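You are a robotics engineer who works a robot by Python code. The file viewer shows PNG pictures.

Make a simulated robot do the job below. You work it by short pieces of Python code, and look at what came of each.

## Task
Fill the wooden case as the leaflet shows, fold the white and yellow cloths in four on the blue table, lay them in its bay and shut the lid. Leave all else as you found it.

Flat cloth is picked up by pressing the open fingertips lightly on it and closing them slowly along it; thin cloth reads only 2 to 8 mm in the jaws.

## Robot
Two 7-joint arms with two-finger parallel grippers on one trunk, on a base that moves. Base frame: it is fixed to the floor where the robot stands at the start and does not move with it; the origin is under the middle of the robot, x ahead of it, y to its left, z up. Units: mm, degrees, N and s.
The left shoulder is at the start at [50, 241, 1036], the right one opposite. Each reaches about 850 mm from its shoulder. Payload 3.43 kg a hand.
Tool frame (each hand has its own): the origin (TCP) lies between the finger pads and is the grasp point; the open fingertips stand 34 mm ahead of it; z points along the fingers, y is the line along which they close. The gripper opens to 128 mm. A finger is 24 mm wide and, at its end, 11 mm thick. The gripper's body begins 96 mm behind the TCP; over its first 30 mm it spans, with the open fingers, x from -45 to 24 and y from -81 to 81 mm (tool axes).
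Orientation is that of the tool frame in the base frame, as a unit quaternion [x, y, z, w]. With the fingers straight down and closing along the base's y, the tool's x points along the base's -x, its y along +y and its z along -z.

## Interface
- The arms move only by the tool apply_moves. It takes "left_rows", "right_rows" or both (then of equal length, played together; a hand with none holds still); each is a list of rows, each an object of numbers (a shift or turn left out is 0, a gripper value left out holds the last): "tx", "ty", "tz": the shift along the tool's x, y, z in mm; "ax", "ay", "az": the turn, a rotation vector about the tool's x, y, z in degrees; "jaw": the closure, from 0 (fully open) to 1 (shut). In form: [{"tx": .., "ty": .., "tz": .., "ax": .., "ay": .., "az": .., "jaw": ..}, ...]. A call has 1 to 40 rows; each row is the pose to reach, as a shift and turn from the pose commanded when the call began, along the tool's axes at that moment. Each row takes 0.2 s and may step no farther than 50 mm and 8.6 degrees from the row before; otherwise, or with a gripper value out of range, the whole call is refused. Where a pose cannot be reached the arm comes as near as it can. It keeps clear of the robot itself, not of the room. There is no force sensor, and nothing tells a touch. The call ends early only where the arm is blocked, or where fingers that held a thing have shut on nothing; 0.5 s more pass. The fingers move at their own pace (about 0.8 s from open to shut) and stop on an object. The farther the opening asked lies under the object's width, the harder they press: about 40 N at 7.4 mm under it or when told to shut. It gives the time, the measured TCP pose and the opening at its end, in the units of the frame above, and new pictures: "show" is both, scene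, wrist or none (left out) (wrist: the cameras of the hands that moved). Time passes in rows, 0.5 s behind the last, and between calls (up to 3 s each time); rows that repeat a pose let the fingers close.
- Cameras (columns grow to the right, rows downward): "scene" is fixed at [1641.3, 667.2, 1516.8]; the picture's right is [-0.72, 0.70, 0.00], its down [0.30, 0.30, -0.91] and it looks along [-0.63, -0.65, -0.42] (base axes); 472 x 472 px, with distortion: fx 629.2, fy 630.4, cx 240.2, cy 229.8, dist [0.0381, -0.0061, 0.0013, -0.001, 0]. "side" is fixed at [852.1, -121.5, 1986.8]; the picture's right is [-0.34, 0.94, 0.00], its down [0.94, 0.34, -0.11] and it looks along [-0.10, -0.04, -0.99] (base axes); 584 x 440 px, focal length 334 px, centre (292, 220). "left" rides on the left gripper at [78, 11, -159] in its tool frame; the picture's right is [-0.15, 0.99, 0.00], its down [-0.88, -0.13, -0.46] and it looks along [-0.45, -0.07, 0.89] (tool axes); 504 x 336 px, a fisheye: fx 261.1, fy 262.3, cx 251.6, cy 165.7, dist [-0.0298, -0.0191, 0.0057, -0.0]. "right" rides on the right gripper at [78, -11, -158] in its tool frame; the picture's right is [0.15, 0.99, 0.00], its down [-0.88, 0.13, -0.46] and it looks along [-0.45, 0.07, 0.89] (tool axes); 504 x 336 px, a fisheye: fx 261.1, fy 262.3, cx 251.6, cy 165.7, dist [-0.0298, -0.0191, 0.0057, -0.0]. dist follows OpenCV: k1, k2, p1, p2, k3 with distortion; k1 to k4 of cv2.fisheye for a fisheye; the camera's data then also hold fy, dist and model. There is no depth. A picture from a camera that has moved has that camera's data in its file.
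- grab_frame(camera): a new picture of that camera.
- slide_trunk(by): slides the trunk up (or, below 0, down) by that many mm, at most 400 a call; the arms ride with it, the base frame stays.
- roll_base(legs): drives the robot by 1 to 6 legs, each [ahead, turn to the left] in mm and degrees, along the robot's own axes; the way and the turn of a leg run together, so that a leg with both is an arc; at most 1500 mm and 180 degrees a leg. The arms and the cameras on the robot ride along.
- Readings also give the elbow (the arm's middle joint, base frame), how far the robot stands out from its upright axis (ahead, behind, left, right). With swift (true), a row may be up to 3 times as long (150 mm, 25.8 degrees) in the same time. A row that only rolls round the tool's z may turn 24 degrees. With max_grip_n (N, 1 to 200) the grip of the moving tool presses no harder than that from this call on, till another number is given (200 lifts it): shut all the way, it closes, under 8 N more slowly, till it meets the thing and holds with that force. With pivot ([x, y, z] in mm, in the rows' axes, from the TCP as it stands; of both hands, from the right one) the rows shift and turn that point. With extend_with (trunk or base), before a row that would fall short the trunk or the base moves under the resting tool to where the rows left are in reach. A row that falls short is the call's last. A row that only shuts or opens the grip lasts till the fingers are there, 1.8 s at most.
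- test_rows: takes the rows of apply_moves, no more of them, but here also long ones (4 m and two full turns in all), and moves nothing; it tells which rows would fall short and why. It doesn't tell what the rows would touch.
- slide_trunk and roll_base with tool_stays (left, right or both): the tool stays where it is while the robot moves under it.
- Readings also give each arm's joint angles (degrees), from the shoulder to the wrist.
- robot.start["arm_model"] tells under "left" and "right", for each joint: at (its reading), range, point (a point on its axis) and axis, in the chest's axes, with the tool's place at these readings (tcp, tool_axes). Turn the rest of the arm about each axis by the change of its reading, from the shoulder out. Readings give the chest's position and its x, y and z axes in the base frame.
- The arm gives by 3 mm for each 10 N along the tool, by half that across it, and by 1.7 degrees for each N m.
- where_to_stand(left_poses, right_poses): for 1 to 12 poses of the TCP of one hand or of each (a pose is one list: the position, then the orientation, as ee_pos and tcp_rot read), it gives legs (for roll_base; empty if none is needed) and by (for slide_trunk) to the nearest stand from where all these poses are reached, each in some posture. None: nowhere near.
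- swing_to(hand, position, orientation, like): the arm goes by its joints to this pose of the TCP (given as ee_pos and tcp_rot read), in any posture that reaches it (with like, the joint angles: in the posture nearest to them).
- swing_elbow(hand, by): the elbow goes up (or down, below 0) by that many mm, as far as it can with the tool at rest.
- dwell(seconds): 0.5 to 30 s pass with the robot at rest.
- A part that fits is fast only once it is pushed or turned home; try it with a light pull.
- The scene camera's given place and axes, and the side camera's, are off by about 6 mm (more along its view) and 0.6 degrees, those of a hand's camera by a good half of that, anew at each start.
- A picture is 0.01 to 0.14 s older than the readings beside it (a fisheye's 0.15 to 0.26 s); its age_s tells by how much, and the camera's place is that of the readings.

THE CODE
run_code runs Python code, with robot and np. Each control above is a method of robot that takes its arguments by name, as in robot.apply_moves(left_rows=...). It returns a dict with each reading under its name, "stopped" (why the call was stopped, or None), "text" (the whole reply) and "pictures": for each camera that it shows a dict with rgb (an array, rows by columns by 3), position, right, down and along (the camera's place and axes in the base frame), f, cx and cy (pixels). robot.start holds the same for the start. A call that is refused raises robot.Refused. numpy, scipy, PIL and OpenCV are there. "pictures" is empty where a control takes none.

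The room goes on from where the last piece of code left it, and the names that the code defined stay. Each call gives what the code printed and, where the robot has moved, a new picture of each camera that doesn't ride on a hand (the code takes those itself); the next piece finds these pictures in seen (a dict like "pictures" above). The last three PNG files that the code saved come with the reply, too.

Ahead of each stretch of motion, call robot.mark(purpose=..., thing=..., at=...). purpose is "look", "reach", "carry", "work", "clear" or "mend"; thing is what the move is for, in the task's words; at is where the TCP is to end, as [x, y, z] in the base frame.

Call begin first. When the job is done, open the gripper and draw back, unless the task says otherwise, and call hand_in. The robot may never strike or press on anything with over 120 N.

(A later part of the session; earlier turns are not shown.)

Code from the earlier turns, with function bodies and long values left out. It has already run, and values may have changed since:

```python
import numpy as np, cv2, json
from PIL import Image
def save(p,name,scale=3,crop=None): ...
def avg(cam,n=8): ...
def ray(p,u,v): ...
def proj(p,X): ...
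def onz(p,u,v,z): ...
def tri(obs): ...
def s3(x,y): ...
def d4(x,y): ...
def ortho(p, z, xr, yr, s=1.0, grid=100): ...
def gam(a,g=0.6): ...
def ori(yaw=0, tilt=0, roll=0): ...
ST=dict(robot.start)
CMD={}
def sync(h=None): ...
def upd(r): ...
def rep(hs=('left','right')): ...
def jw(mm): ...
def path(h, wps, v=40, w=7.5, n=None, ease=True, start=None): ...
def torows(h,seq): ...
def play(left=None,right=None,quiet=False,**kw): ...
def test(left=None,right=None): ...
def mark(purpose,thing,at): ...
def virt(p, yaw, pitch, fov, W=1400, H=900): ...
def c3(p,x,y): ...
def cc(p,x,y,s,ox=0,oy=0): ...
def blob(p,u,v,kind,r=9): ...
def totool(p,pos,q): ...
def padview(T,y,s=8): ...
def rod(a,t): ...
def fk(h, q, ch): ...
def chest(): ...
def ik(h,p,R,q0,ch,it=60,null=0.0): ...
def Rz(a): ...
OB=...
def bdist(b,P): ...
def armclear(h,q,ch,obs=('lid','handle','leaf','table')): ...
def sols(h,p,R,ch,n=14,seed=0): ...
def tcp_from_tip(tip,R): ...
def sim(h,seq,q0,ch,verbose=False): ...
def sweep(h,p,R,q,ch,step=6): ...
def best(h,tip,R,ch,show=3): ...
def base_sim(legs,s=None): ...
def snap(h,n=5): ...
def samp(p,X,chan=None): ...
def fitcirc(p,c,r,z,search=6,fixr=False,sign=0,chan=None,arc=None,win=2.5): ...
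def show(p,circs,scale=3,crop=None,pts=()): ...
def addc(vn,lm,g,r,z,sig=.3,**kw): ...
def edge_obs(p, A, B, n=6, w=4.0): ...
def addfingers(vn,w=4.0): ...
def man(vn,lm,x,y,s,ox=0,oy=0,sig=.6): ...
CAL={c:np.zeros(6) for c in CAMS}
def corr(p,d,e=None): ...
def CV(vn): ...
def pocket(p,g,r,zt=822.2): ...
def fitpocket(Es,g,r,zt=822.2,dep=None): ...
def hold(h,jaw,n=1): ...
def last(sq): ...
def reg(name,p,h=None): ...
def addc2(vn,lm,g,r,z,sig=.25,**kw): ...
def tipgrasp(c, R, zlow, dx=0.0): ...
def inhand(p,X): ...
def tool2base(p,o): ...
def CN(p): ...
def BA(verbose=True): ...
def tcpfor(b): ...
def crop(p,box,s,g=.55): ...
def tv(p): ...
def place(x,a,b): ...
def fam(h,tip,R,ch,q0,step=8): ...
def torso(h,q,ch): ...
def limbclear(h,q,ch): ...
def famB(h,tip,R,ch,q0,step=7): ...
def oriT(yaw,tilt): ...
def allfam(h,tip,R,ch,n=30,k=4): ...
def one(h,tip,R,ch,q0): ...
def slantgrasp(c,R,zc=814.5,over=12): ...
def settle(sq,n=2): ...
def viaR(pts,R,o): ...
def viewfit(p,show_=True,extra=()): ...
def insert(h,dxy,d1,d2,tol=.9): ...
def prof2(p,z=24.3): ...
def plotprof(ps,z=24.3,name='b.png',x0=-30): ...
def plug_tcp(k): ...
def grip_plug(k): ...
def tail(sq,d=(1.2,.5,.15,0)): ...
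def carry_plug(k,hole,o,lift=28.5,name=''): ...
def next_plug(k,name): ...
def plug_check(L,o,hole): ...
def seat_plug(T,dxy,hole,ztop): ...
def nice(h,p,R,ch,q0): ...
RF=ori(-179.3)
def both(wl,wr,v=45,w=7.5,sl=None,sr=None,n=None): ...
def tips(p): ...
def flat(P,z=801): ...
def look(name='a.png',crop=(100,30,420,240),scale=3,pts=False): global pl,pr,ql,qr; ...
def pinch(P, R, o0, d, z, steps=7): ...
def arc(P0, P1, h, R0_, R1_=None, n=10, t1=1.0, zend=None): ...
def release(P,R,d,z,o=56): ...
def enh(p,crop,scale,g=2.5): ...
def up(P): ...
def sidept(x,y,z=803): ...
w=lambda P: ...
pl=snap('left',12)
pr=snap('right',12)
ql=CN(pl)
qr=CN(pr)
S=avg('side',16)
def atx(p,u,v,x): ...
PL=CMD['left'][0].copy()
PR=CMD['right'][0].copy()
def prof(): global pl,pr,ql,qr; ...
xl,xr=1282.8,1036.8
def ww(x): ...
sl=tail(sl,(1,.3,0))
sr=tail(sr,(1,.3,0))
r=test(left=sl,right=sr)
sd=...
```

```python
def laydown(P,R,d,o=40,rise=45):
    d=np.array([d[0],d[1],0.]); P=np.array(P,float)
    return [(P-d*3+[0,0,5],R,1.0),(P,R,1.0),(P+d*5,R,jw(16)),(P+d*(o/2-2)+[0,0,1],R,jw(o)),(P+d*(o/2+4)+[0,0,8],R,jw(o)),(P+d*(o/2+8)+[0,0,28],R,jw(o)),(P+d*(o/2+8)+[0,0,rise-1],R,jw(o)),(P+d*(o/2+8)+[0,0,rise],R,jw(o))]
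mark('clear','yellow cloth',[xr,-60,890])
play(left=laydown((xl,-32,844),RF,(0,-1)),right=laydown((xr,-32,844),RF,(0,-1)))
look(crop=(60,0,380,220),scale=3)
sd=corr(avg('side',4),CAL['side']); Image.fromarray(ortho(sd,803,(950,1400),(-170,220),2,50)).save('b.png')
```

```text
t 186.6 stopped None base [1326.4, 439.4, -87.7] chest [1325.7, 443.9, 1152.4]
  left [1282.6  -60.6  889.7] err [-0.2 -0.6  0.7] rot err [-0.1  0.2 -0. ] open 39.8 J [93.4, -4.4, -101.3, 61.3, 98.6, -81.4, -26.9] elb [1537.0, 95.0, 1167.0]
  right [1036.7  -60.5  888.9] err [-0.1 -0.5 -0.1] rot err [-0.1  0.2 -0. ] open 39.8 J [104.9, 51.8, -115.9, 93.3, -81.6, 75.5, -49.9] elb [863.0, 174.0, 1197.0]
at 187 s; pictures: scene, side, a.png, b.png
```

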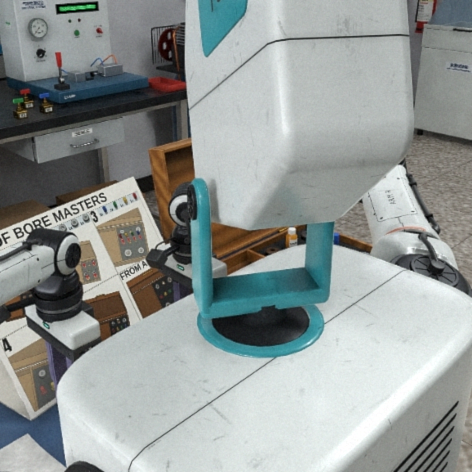

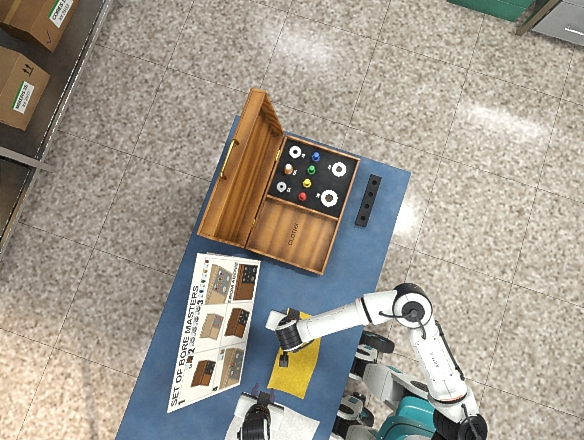

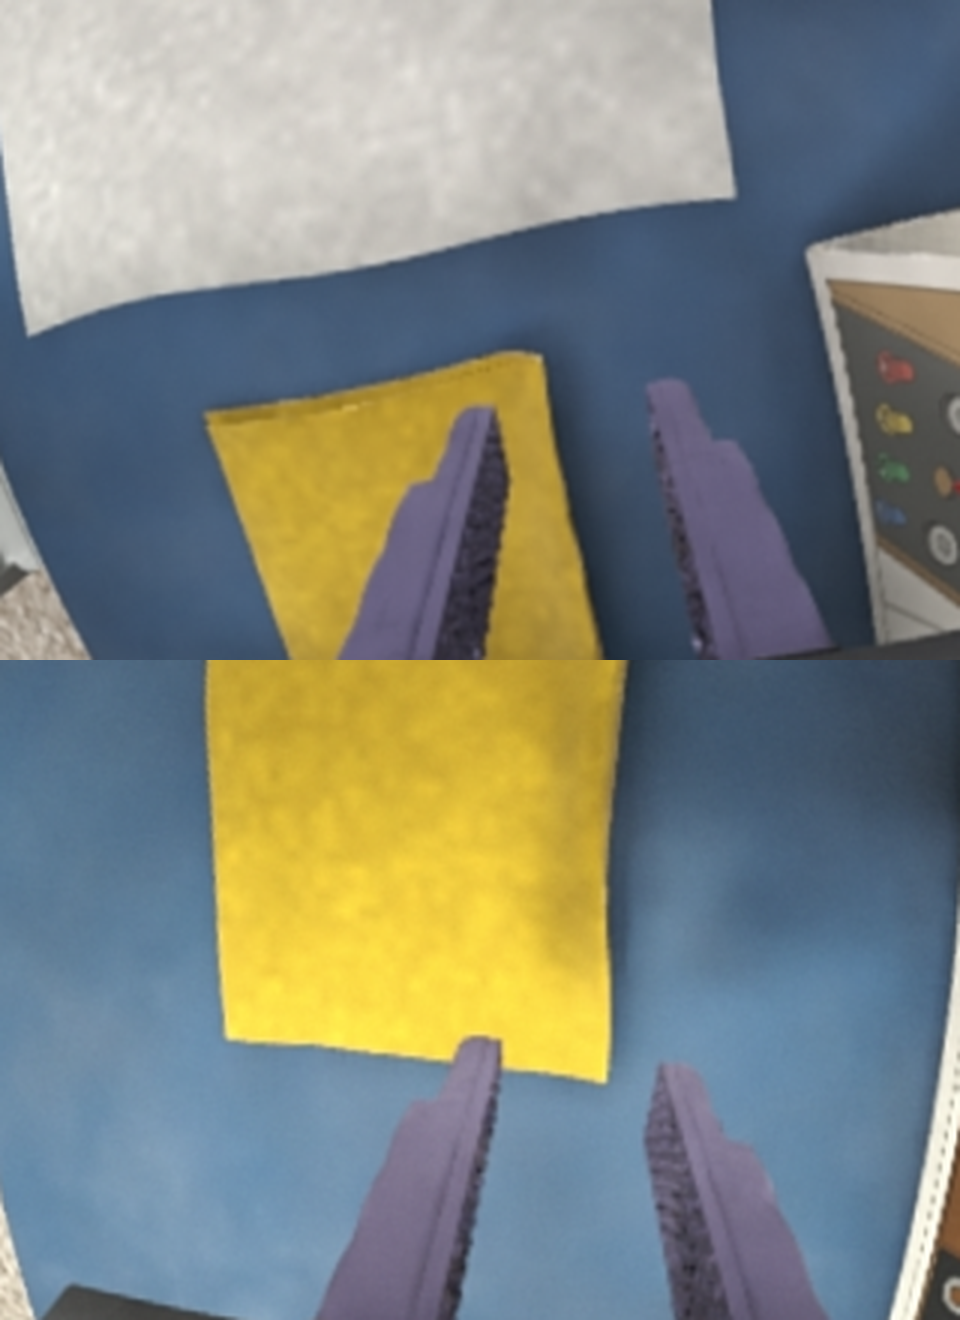

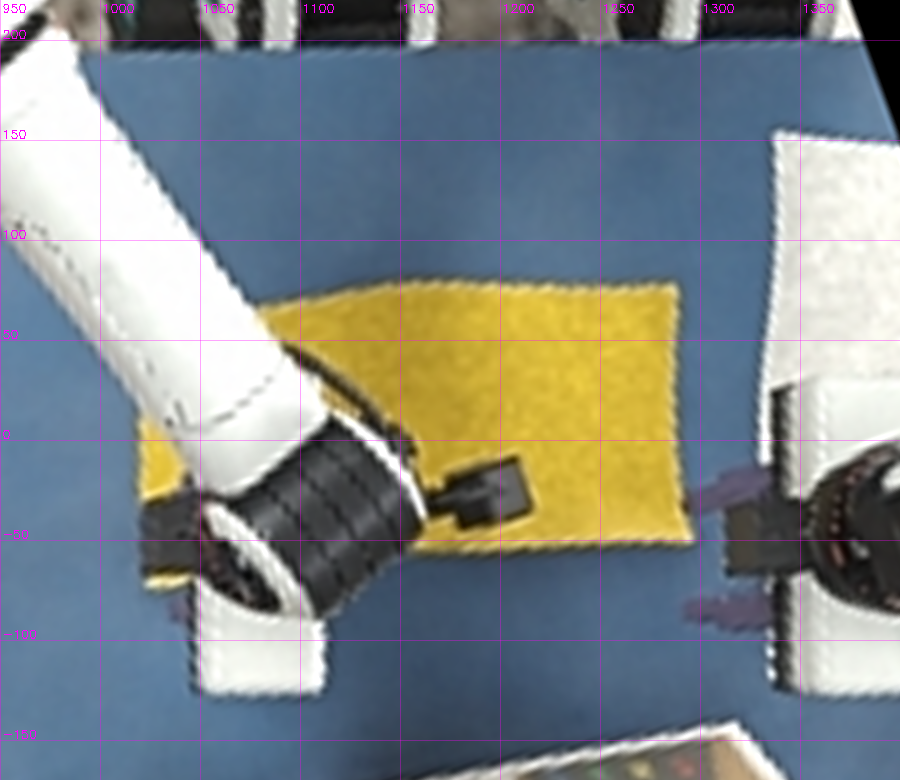

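```python
WL=np.array([1587.5,20.5,834.2]); WR=np.array([1343.,18,834.0])
sl,sr=both([(WL+[-90,-18,54],RF,jw(46)),(WL+[-8,-2,32],RF,jw(46)),(WL+[0,0,14],RF,jw(46))],[(WR+[-90,-18,54],RF,jw(46)),(WR+[-8,-2,32],RF,jw(46)),(WR+[0,0,14],RF,jw(46))],v=45)
sl=tail(sl,(2,.5,0)); sr=tail(sr,(2,.5,0))
r=test(left=sl,right=sr)
if 'every row' in r['text']:
    mark('reach','white cloth',WR)
    play(left=sl,right=sr)
    look(crop=(0,0,504,240),scale=2,pts=True)
    Image.fromarray(np.hstack([ortho(qr,801,(1280,1480),(-150,190),2.5,20),ortho(ql,801,(1480,1680),(-150,190),2.5,20)])).save('b.png')
```

```text
every row is in reach
t 189.1 stopped None base [1326.4, 439.4, -87.7] chest [1325.6, 443.8, 1151.4]
  left [1587.5   20.3  847.9] err [ 0.  -0.2 -0.3] rot err [ 0.1  0.1 -0. ] open 45.8 J [96.2, 51.7, -110.5, 108.3, 88.9, -74.0, -35.6] elb [1808.0, 207.0, 1167.0]
  right [1343.    17.4  847.4] err [ 0.  -0.6 -0.6] rot err [ 0.2  0.1 -0.1] open 45.8 J [97.2, 9.5, -111.0, 91.7, -82.9, 70.2, -8.7] elb [1066.0, 76.0, 1183.0]
at 189 s; pictures: scene, side, a.png, b.png
```

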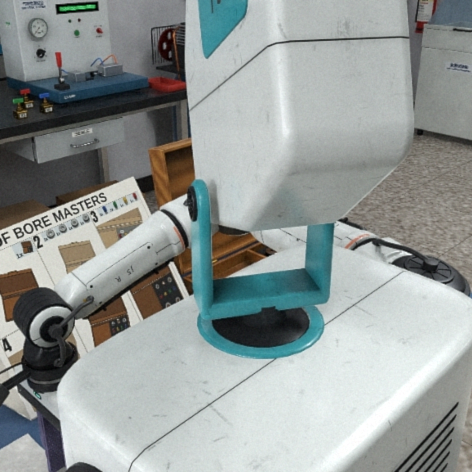

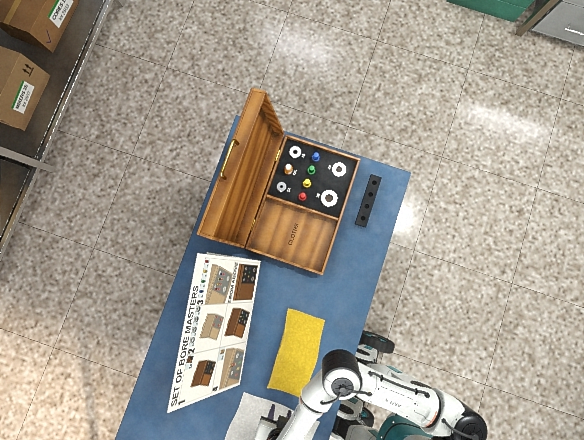

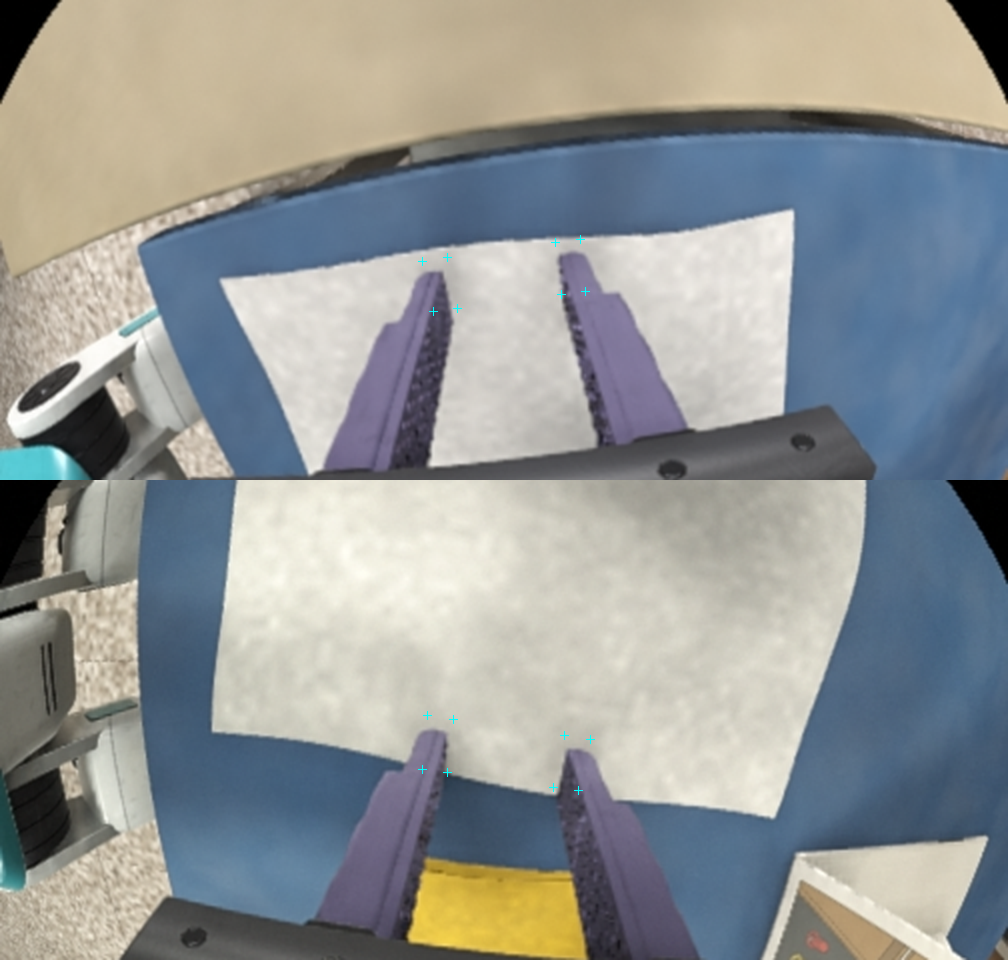

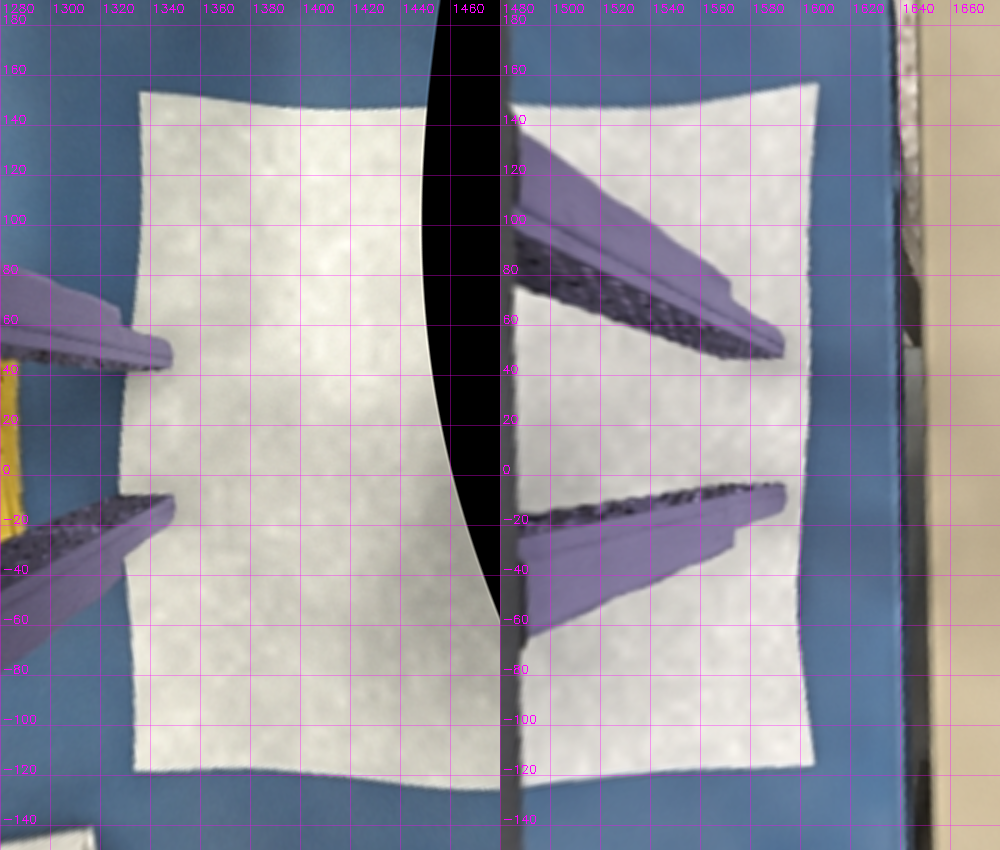

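```python
WL=np.array([1587.5,19.5,834.0]); WR=np.array([1343.,17.3,834.0])
mark('reach','white cloth',WR)
sl=[(WL+[0,0,z],RF,jw(46)) for z in(6,1.5,0)]+pinch(WL,RF,46,(0,0),834.0); sr=[(WR+[0,0,z],RF,jw(46)) for z in(6,1.5,0)]+pinch(WR,RF,46,(0,0),834.0)
play(left=sl,right=sr)
look(crop=(0,0,504,240),scale=2)
```

```text
t 193.5 stopped None base [1326.4, 439.4, -87.7] chest [1325.4, 444.2, 1151.4]
  left [1586.9   19.2  835.9] err [-0.6 -0.3  1.9] rot err [-0.2  0.3 -0.1] open 2.3 J [94.6, 51.5, -110.7, 107.6, 87.6, -72.4, -35.7] elb [1808.0, 205.0, 1161.0]
  right [1342.9   17.1  835.8] err [-0.1 -0.2  1.8] rot err [-0.2  0.1 -0.1] open 2.5 J [96.1, 9.2, -111.8, 91.4, -84.3, 69.2, -8.3] elb [1068.0, 75.0, 1177.0]
at 194 s; pictures: scene, side, a.png
```

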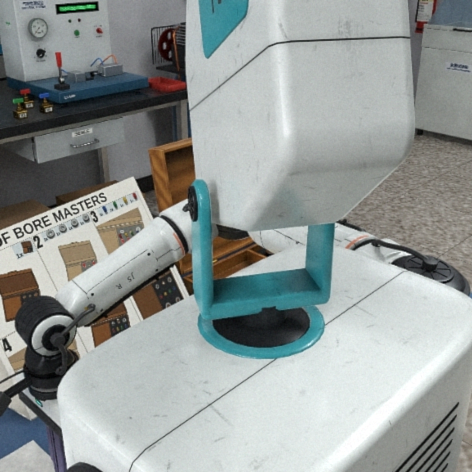

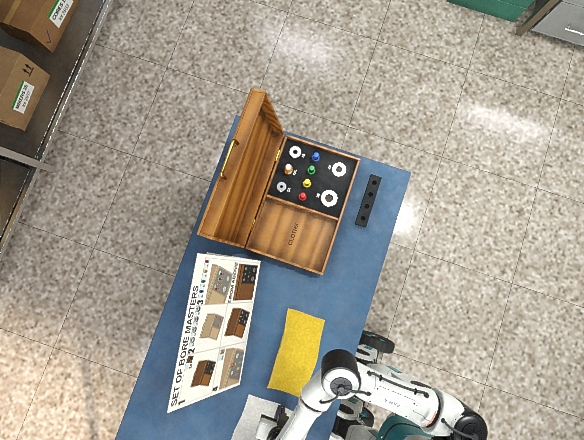

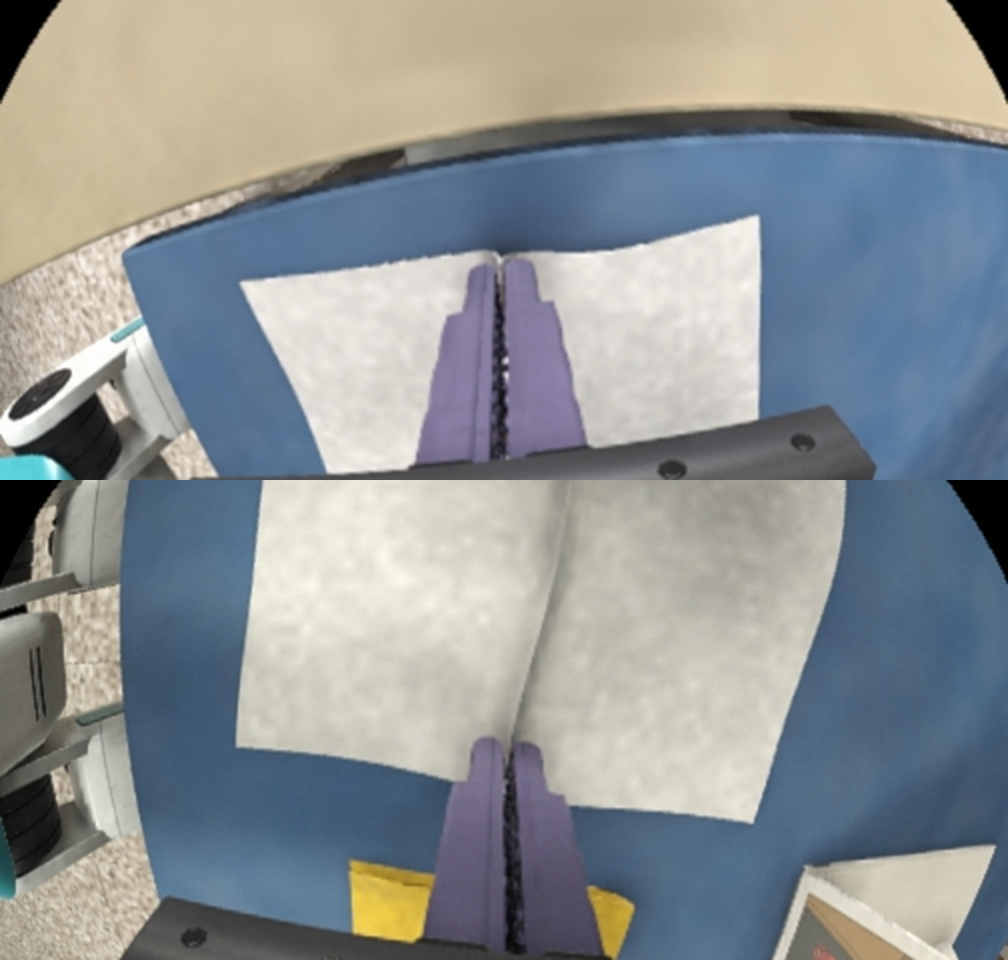

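```python
PL0=CMD['left'][0].copy(); PR0=CMD['right'][0].copy()
w=lambda P,s:[(P+[s*.5,8,55],RF,None),(P+[s*1,38,118],RF,None),(P+[s*1,72,143],RF,None)]
sl,sr=both(w(PL0,1),w(PR0,-1),v=30); sl=tail(sl,(-.5,-.1,0)); sr=tail(sr,(-.5,-.1,0))
r=test(left=sl,right=sr)
if 'every row' in r['text']:
    mark('work','white cloth',sr[-1][0])
    play(left=sl,right=sr)
    prof()
```

```text
every row is in reach
t 195.4 stopped None base [1326.4, 439.4, -87.7] chest [1325.6, 443.8, 1151.1]
  left [1588.1   91.5  977.2] err [-0.4  0.   0.2] rot err [ 0.1  0.3 -0. ] open 2.3 J [112.0, 61.6, -102.4, 124.6, 102.7, -89.8, -29.7] elb [1838.0, 260.0, 1209.0]
  right [1341.8   89.   977. ] err [-0.2 -0.3  0. ] rot err [-0.1  0.1 -0.1] open 2.5 J [112.0, 13.4, -100.4, 107.0, -70.8, 79.3, 1.5] elb [1046.0, 97.0, 1262.0]
at 198 s; pictures: scene, side, a.png, b.png
```

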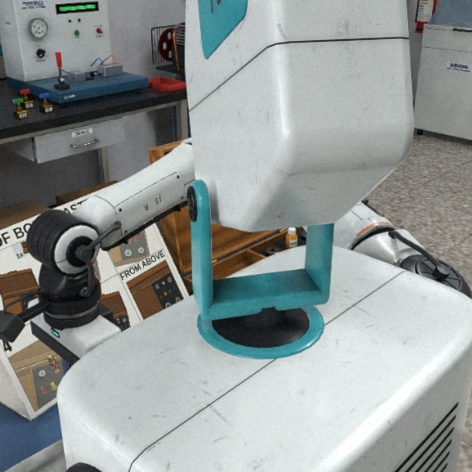

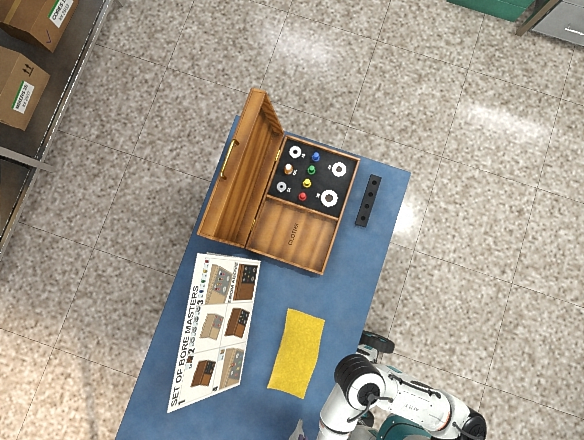

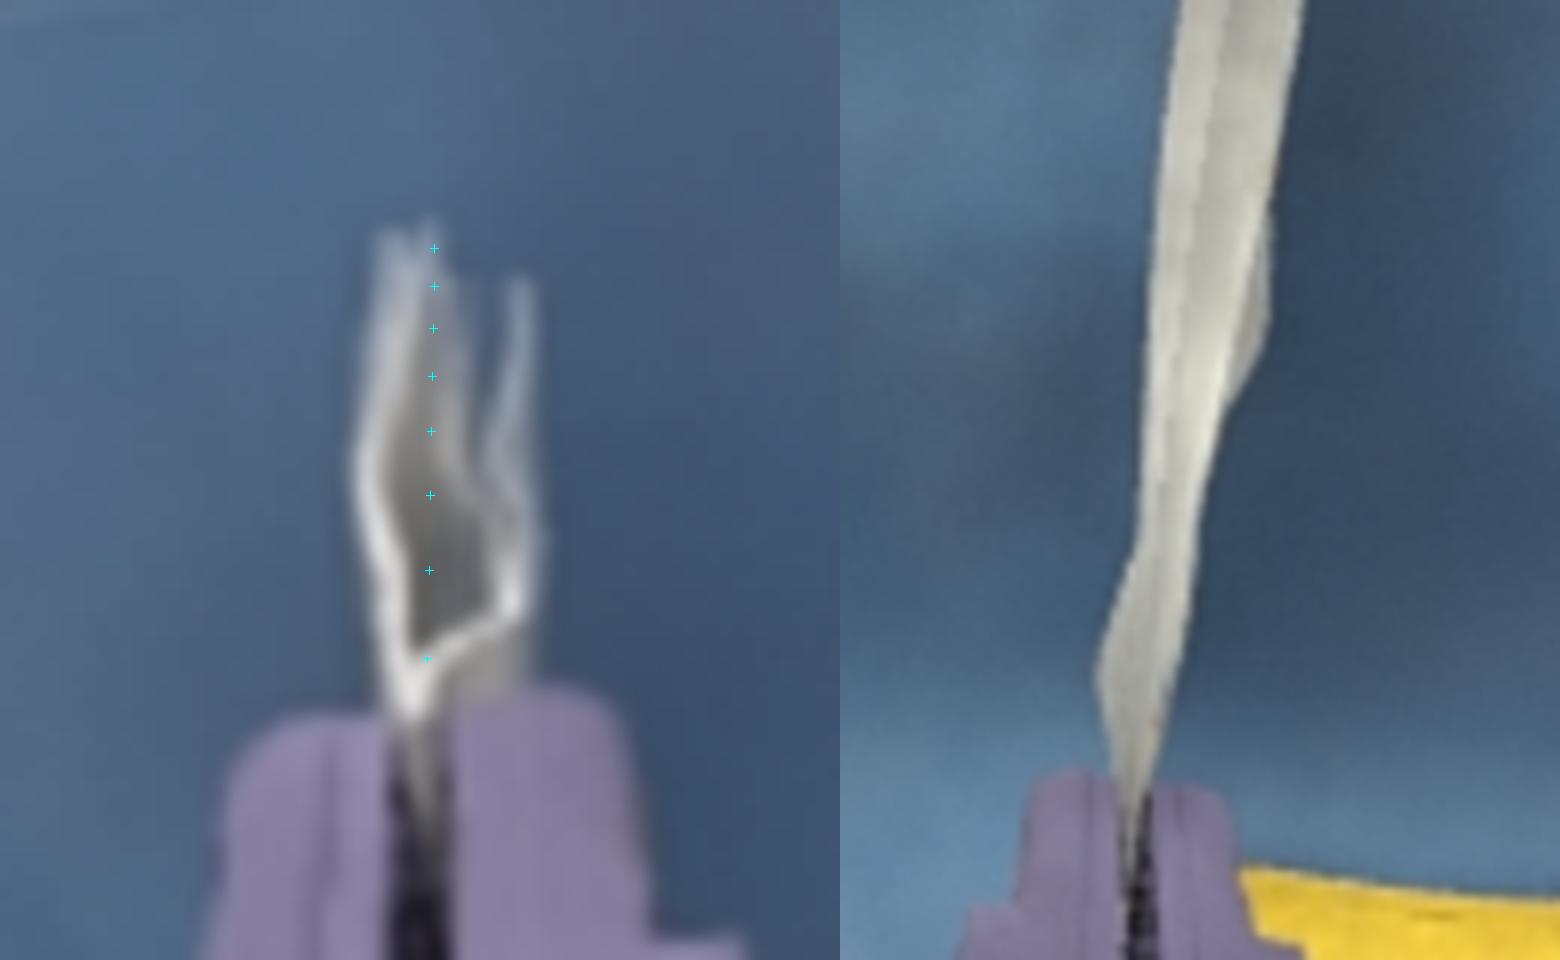

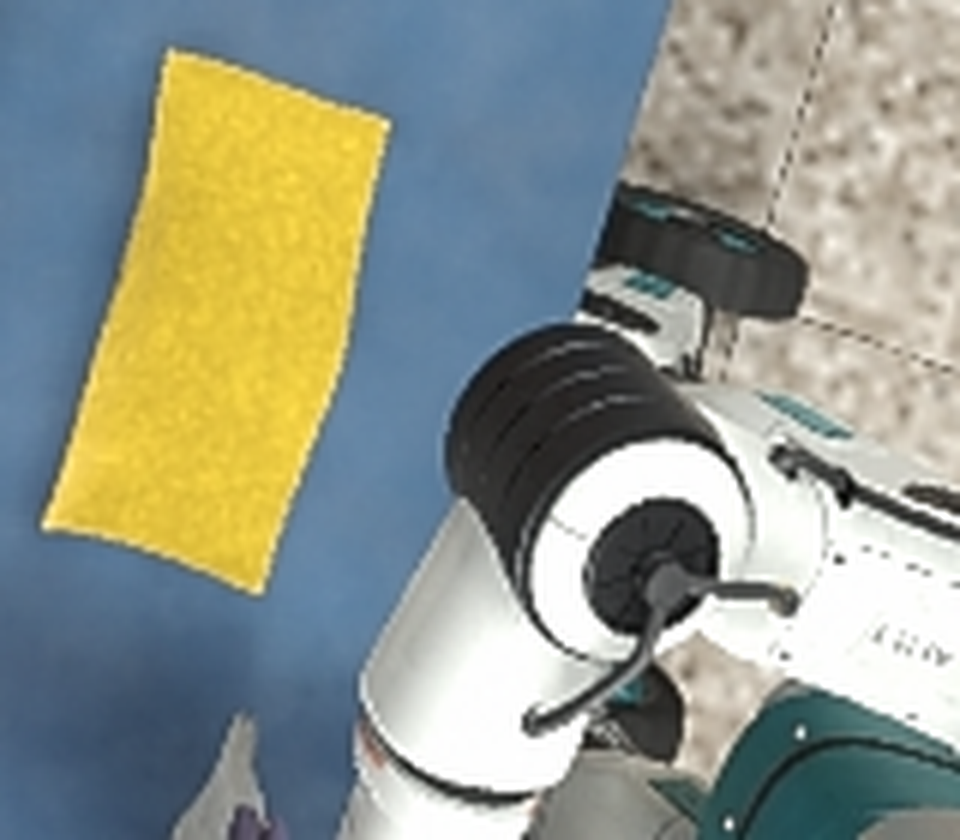

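```python
SDY=corr(avg('side',10),CAL['side'])
xl,xr=1588.3,1342.
def ww(x,dy): return [(np.array([x,78+dy,948.]),RF,None),(np.array([x,38+dy,906.]),RF,None),(np.array([x,-4+dy,868.]),RF,None),(np.array([x,-28+dy,850.]),RF,None)]
sl,sr=both(ww(xl,2),ww(xr,0),v=24); sl=tail(sl,(1,.3,0)); sr=tail(sr,(1,.3,0))
r=test(left=sl,right=sr)
if 'every row' in r['text']:
    mark('work','white cloth',sr[-1][0])
    play(left=sl,right=sr)
    look(crop=(60,0,380,220),scale=3)
Image.fromarray(ortho(SDY,804,(980,1340),(-120,130),3,20)).save('b.png')
```

```text
every row is in reach
t 200.2 stopped None base [1326.4, 439.4, -87.7] chest [1325.6, 444.0, 1151.6]
  left [1587.5  -26.1  850.2] err [-0.8 -0.1  0.2] rot err [ 0.1  0.2 -0.1] open 2.3 J [94.7, 46.2, -108.3, 96.6, 91.8, -74.8, -42.0] elb [1788.0, 184.0, 1164.0]
  right [1341.8  -28.1  850. ] err [-0.2 -0.1  0. ] rot err [-0.1  0.1 -0.1] open 2.5 J [96.3, 7.8, -110.9, 81.1, -80.4, 71.5, -17.7] elb [1075.0, 75.0, 1179.0]
at 200 s; pictures: scene, side, a.png, b.png
```

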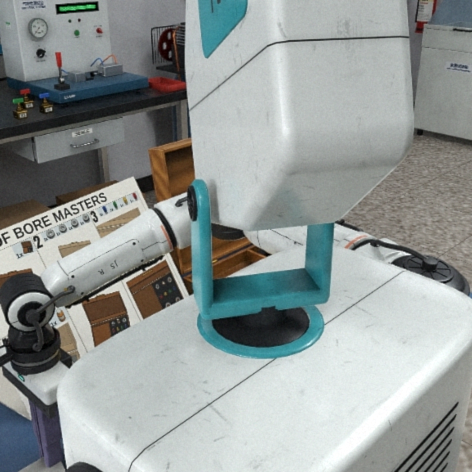

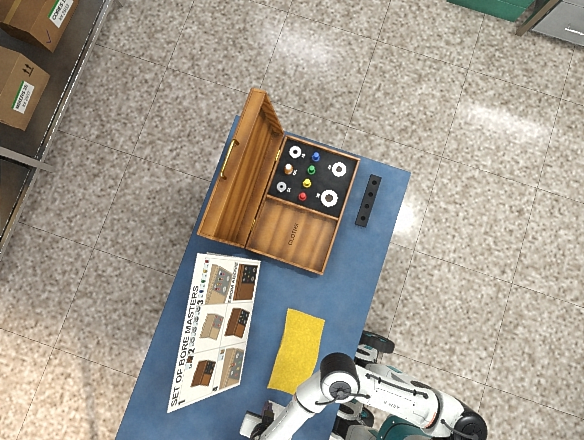

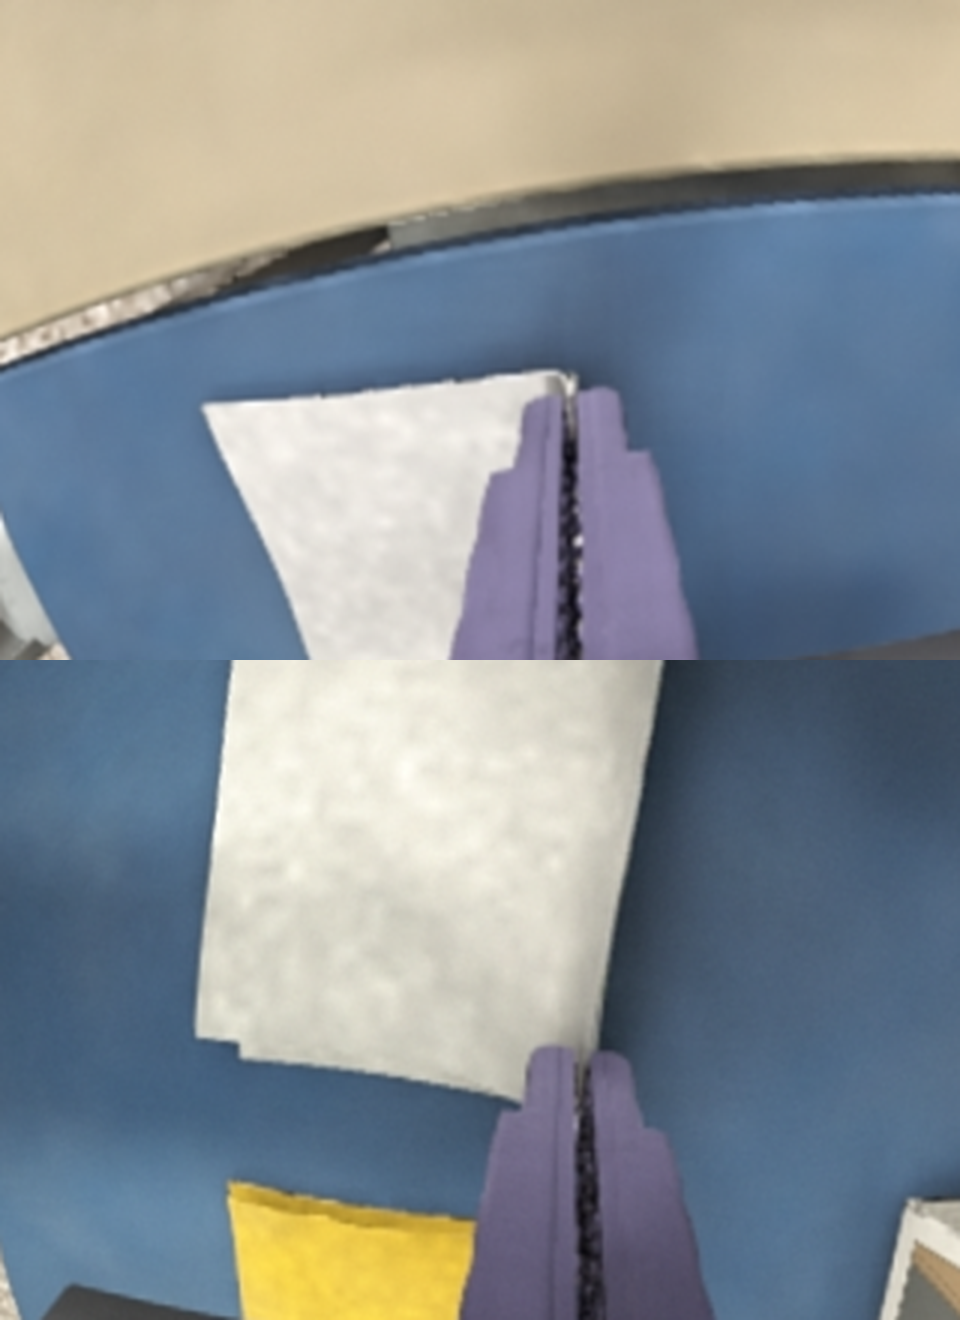

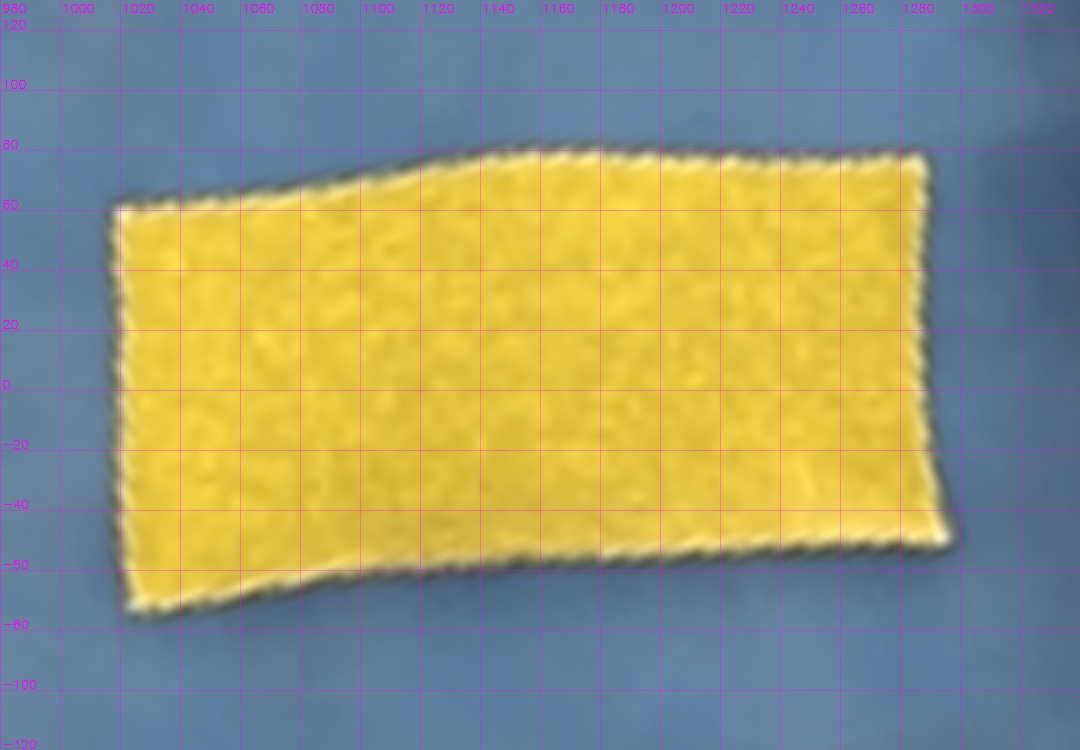

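```python
mark('clear','white cloth',[xr,-60,890])
play(left=laydown((xl,-32,843),RF,(0,-1),rise=50)[1:],right=laydown((xr,-34,843),RF,(0,-1),rise=50)[1:])
pl=snap('left',6); pr=snap('right',6); ql=CN(pl); qr=CN(pr)
Image.fromarray(np.hstack([ortho(qr,803,(1300,1500),(-100,130),3,20),ortho(ql,803,(1440,1640),(-100,130),3,20)])).save('b.png')
def RFar(lean,yaw=0): return ori(90+yaw,lean)    # camera away from the robot, wrist leaning away
def RNear(lean,yaw=0): return ori(-90+yaw,lean)  # camera toward the robot, wrist leaning toward it
def TP(tip,R): return np.array(tip,float)-34*R.as_matrix()[:,2]
ch=chest(); print(ch)
qr0=np.array(ST['right_joint angles']); ql0=np.array(ST['left_joint angles'])
for nm,h,tip,R,q0 in [('W far R','right',(1471,-40,802),RFar(3),qr0+[0,0,0,0,0,0,80]),('W far R hi','right',(1471,-40,945),RFar(3),qr0+[0,0,0,0,0,0,80]),('W near L','left',(1471,60,802),RNear(12),ql0+[0,0,0,0,0,0,90]),
   ('W near L end','left',(1350,60,810),RNear(12),ql0+[0,0,0,0,0,0,90]),
   ('Y far R','right',(1156,-42,802),RFar(12),qr0+[0,0,0,0,0,0,80]),('Y far R end','right',(1280,-42,802),RFar(12),qr0+[0,0,0,0,0,0,80]),('Y near L','left',(1156,45,802),RNear(10),ql0+[0,0,0,0,0,0,120]),('Y near L hi','left',(1156,45,945),RNear(10),ql0+[0,0,0,0,0,0,120]),
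   ('W far L','left',(1471,-40,802),RFar(8),ql0+[0,0,0,0,0,0,-80]),('W near R','right',(1471,60,802),RNear(10),qr0+[0,0,0,0,0,0,-80])]:
    print(nm,nice(h,TP(tip,R),R,ch,q0))
```

```text
t 202.0 stopped None base [1326.4, 439.4, -87.7] chest [1325.6, 443.9, 1147.5]
  left [1588.1  -60.5  893.3] err [-0.2 -0.5  0.3] rot err [-0.2 -0.1 -0. ] open 40.5 J [99.3, 42.3, -106.9, 88.8, 97.0, -79.5, -46.8] elb [1773.0, 172.0, 1181.0]
  right [1341.6  -62.   892.8] err [-0.4  0.  -0.2] rot err [-0.1 -0.  -0.1] open 39.6 J [99.0, 6.7, -107.3, 73.0, -76.5, 77.3, -24.8] elb [1082.0, 77.0, 1190.0]
(1325.6, 443.9, 1147.5, np.float64(-87.7132829715231))
W far R [  85  -20 -100   39  -84   83   61] elb [1220  105 1117] margin 3 torso 10
W far R hi [ 99 -19 -92  40 -78  95  62] elb [1218  106 1194] margin 4 torso 11
W near L [  86   40 -103  126   66  -78   87] elb [1762  161 1127] margin 18 torso 96
W near L end [  86   16 -100  113   70  -83   98] elb [1647  104 1122] margin 31 torso 82
Y far R [  88   33 -102   80  -80   85   48] elb [ 947  107 1134] margin 30 torso 110
Y far R end [ 86  14 -99  69 -80  86  56] elb [1043   78 1123] margin 29 torso 78
Y near L [ 82 -20 -97  70  74 -83  90] elb [1453  118 1106] margin 3 torso 8
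Y near L hi [100 -20 -87  71  89 -92  88] elb [1455  118 1195] margin 3 torso 9
W far L [  85   25  -97   79   94  -85 -129] elb [1692  120 1120] margin 30 torso 97
W near R [  90  -12 -104   84  -99   78  -80] elb [1180   88 1140] margin 11 torso 28
at 202 s; pictures: scene, side, b.png
```

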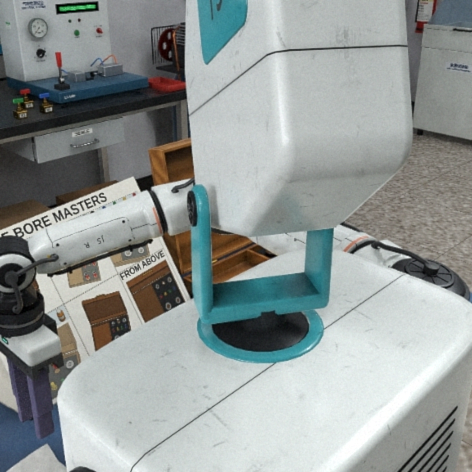

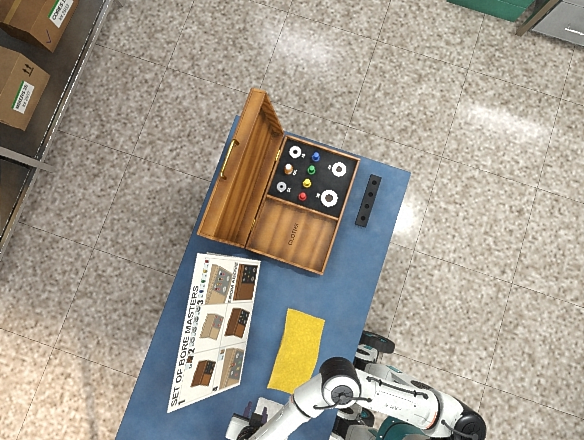

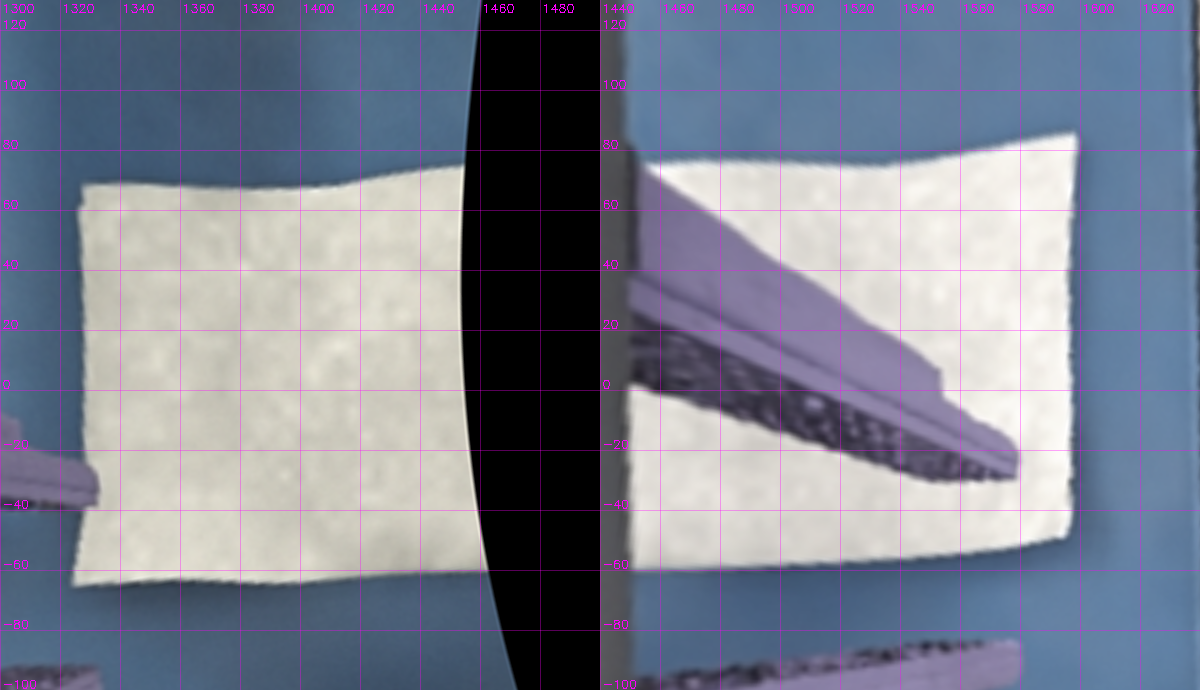

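```python
HB=[(np.array([-10.5,0,-111.]),np.array([34.5,81,15.])),(np.array([0,0,-146.]),np.array([30,84,20.])),(np.array([0,0,-225.]),np.array([48,48,60.])),(np.array([68,0,-165.]),np.array([35,30,22.])),(np.array([0,0,-31.]),np.array([14,52,65.]))]
def hpts(p,R):
    g=np.array([[a,b,c] for a in(-1,0,1) for b in(-1,-.5,0,.5,1) for c in(-1,0,1)])
    return p+R.apply(np.vstack([c+g*h for c,h in HB]))
def hgap(a,b):
    o=[]
    for u,v in((a,b),(b,a)):
        P=v[1].inv().apply(hpts(u[0],u[1])-v[0])
        o.append(min(np.linalg.norm(np.maximum(np.abs(P-c)-h,0),axis=1).min() for c,h in HB))
    return min(o)
def obsgap(a,names=('leaf','lid','handle')):
    P=hpts(a[0],a[1]); return min(bdist(OB[o],P).min() for o in names)
yw=3.0
RFw=RFar(12,yw); RNw=RNear(4,yw)
TF=np.array([1464.5,-41,805.8]); TN=np.array([1461.5,54,804.2])
wl=[(TP((1545,-56,872),RFar(7,42)),RFar(7,42),jw(46)),(TP(TF+[6,-4,45],RFw),RFw,jw(48)),(TP(TF+[0,0,24],RFw),RFw,jw(48))]
wr=[(TP((1372,35,872),RNear(2,-42)),RNear(2,-42),jw(46)),(TP(TN+[-8,5,45],RNw),RNw,jw(48)),(TP(TN+[0,0,24],RNw),RNw,jw(48))]
sl,sr=both(wl,wr,v=40,w=8.2); sl=tail(sl,(2,.5,0)); sr=tail(sr,(2,.5,0))
print(len(sl),[round(hgap(a,b)) for a,b in zip(sl,sr)],[round(obsgap(a)) for a in sl])
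r=test(left=sl,right=sr)
```

```text
15 [92, 89, 93, 99, 88, 82, 63, 44, 32, 30, 38, 51, 42, 42, 42] [240, 232, 225, 218, 213, 209, 204, 192, 171, 153, 141, 135, 132, 132, 132]
every row is in reach
at 202 s; pictures: scene, side
```

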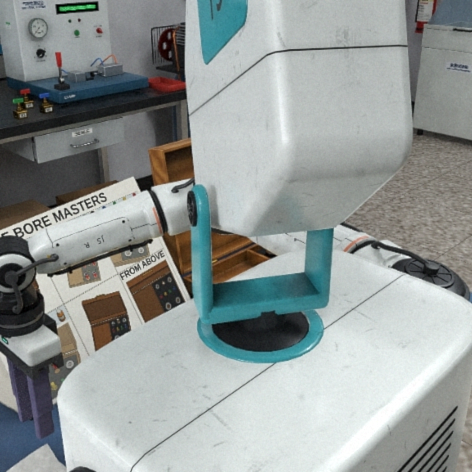

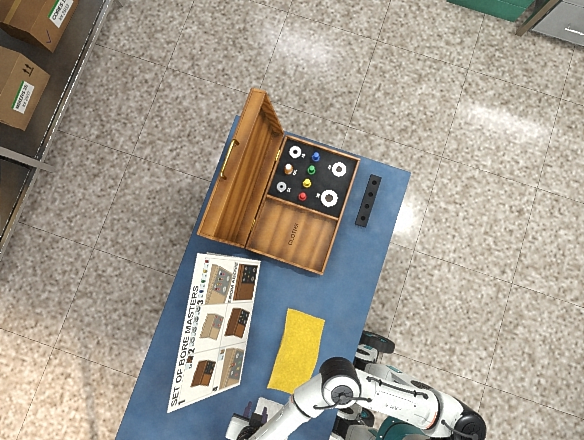

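```python
mark('reach','white cloth',TP(TN,RNw))
play(left=sl,right=sr)
look(crop=(0,0,504,240),scale=2,pts=True)
Image.fromarray(np.vstack([ortho(qr,804,(1300,1640),(-20,130),3,20),ortho(ql,812,(1300,1640),(-100,50),3,20)])).save('b.png')
```

```text
t 205.5 stopped None base [1326.4, 439.4, -87.7] chest [1325.6, 443.9, 1147.8]
  left [1464.8  -48.4  863.3] err [-0.1 -0.3  0.2] rot err [-0.1  0.1  0.1] open 46.5 J [90.5, 21.8, -101.1, 73.2, 103.1, -87.1, -129.1] elb [1677.0, 112.0, 1146.0]
  right [1460.9   56.2  861.4] err [-0.5 -0.2 -0.7] rot err [-0.2  0.1  0.1] open 46.7 J [95.4, -9.6, -105.1, 81.4, -86.4, 75.1, -90.5] elb [1169.0, 86.0, 1171.0]
at 205 s; pictures: scene, side, a.png, b.png
```

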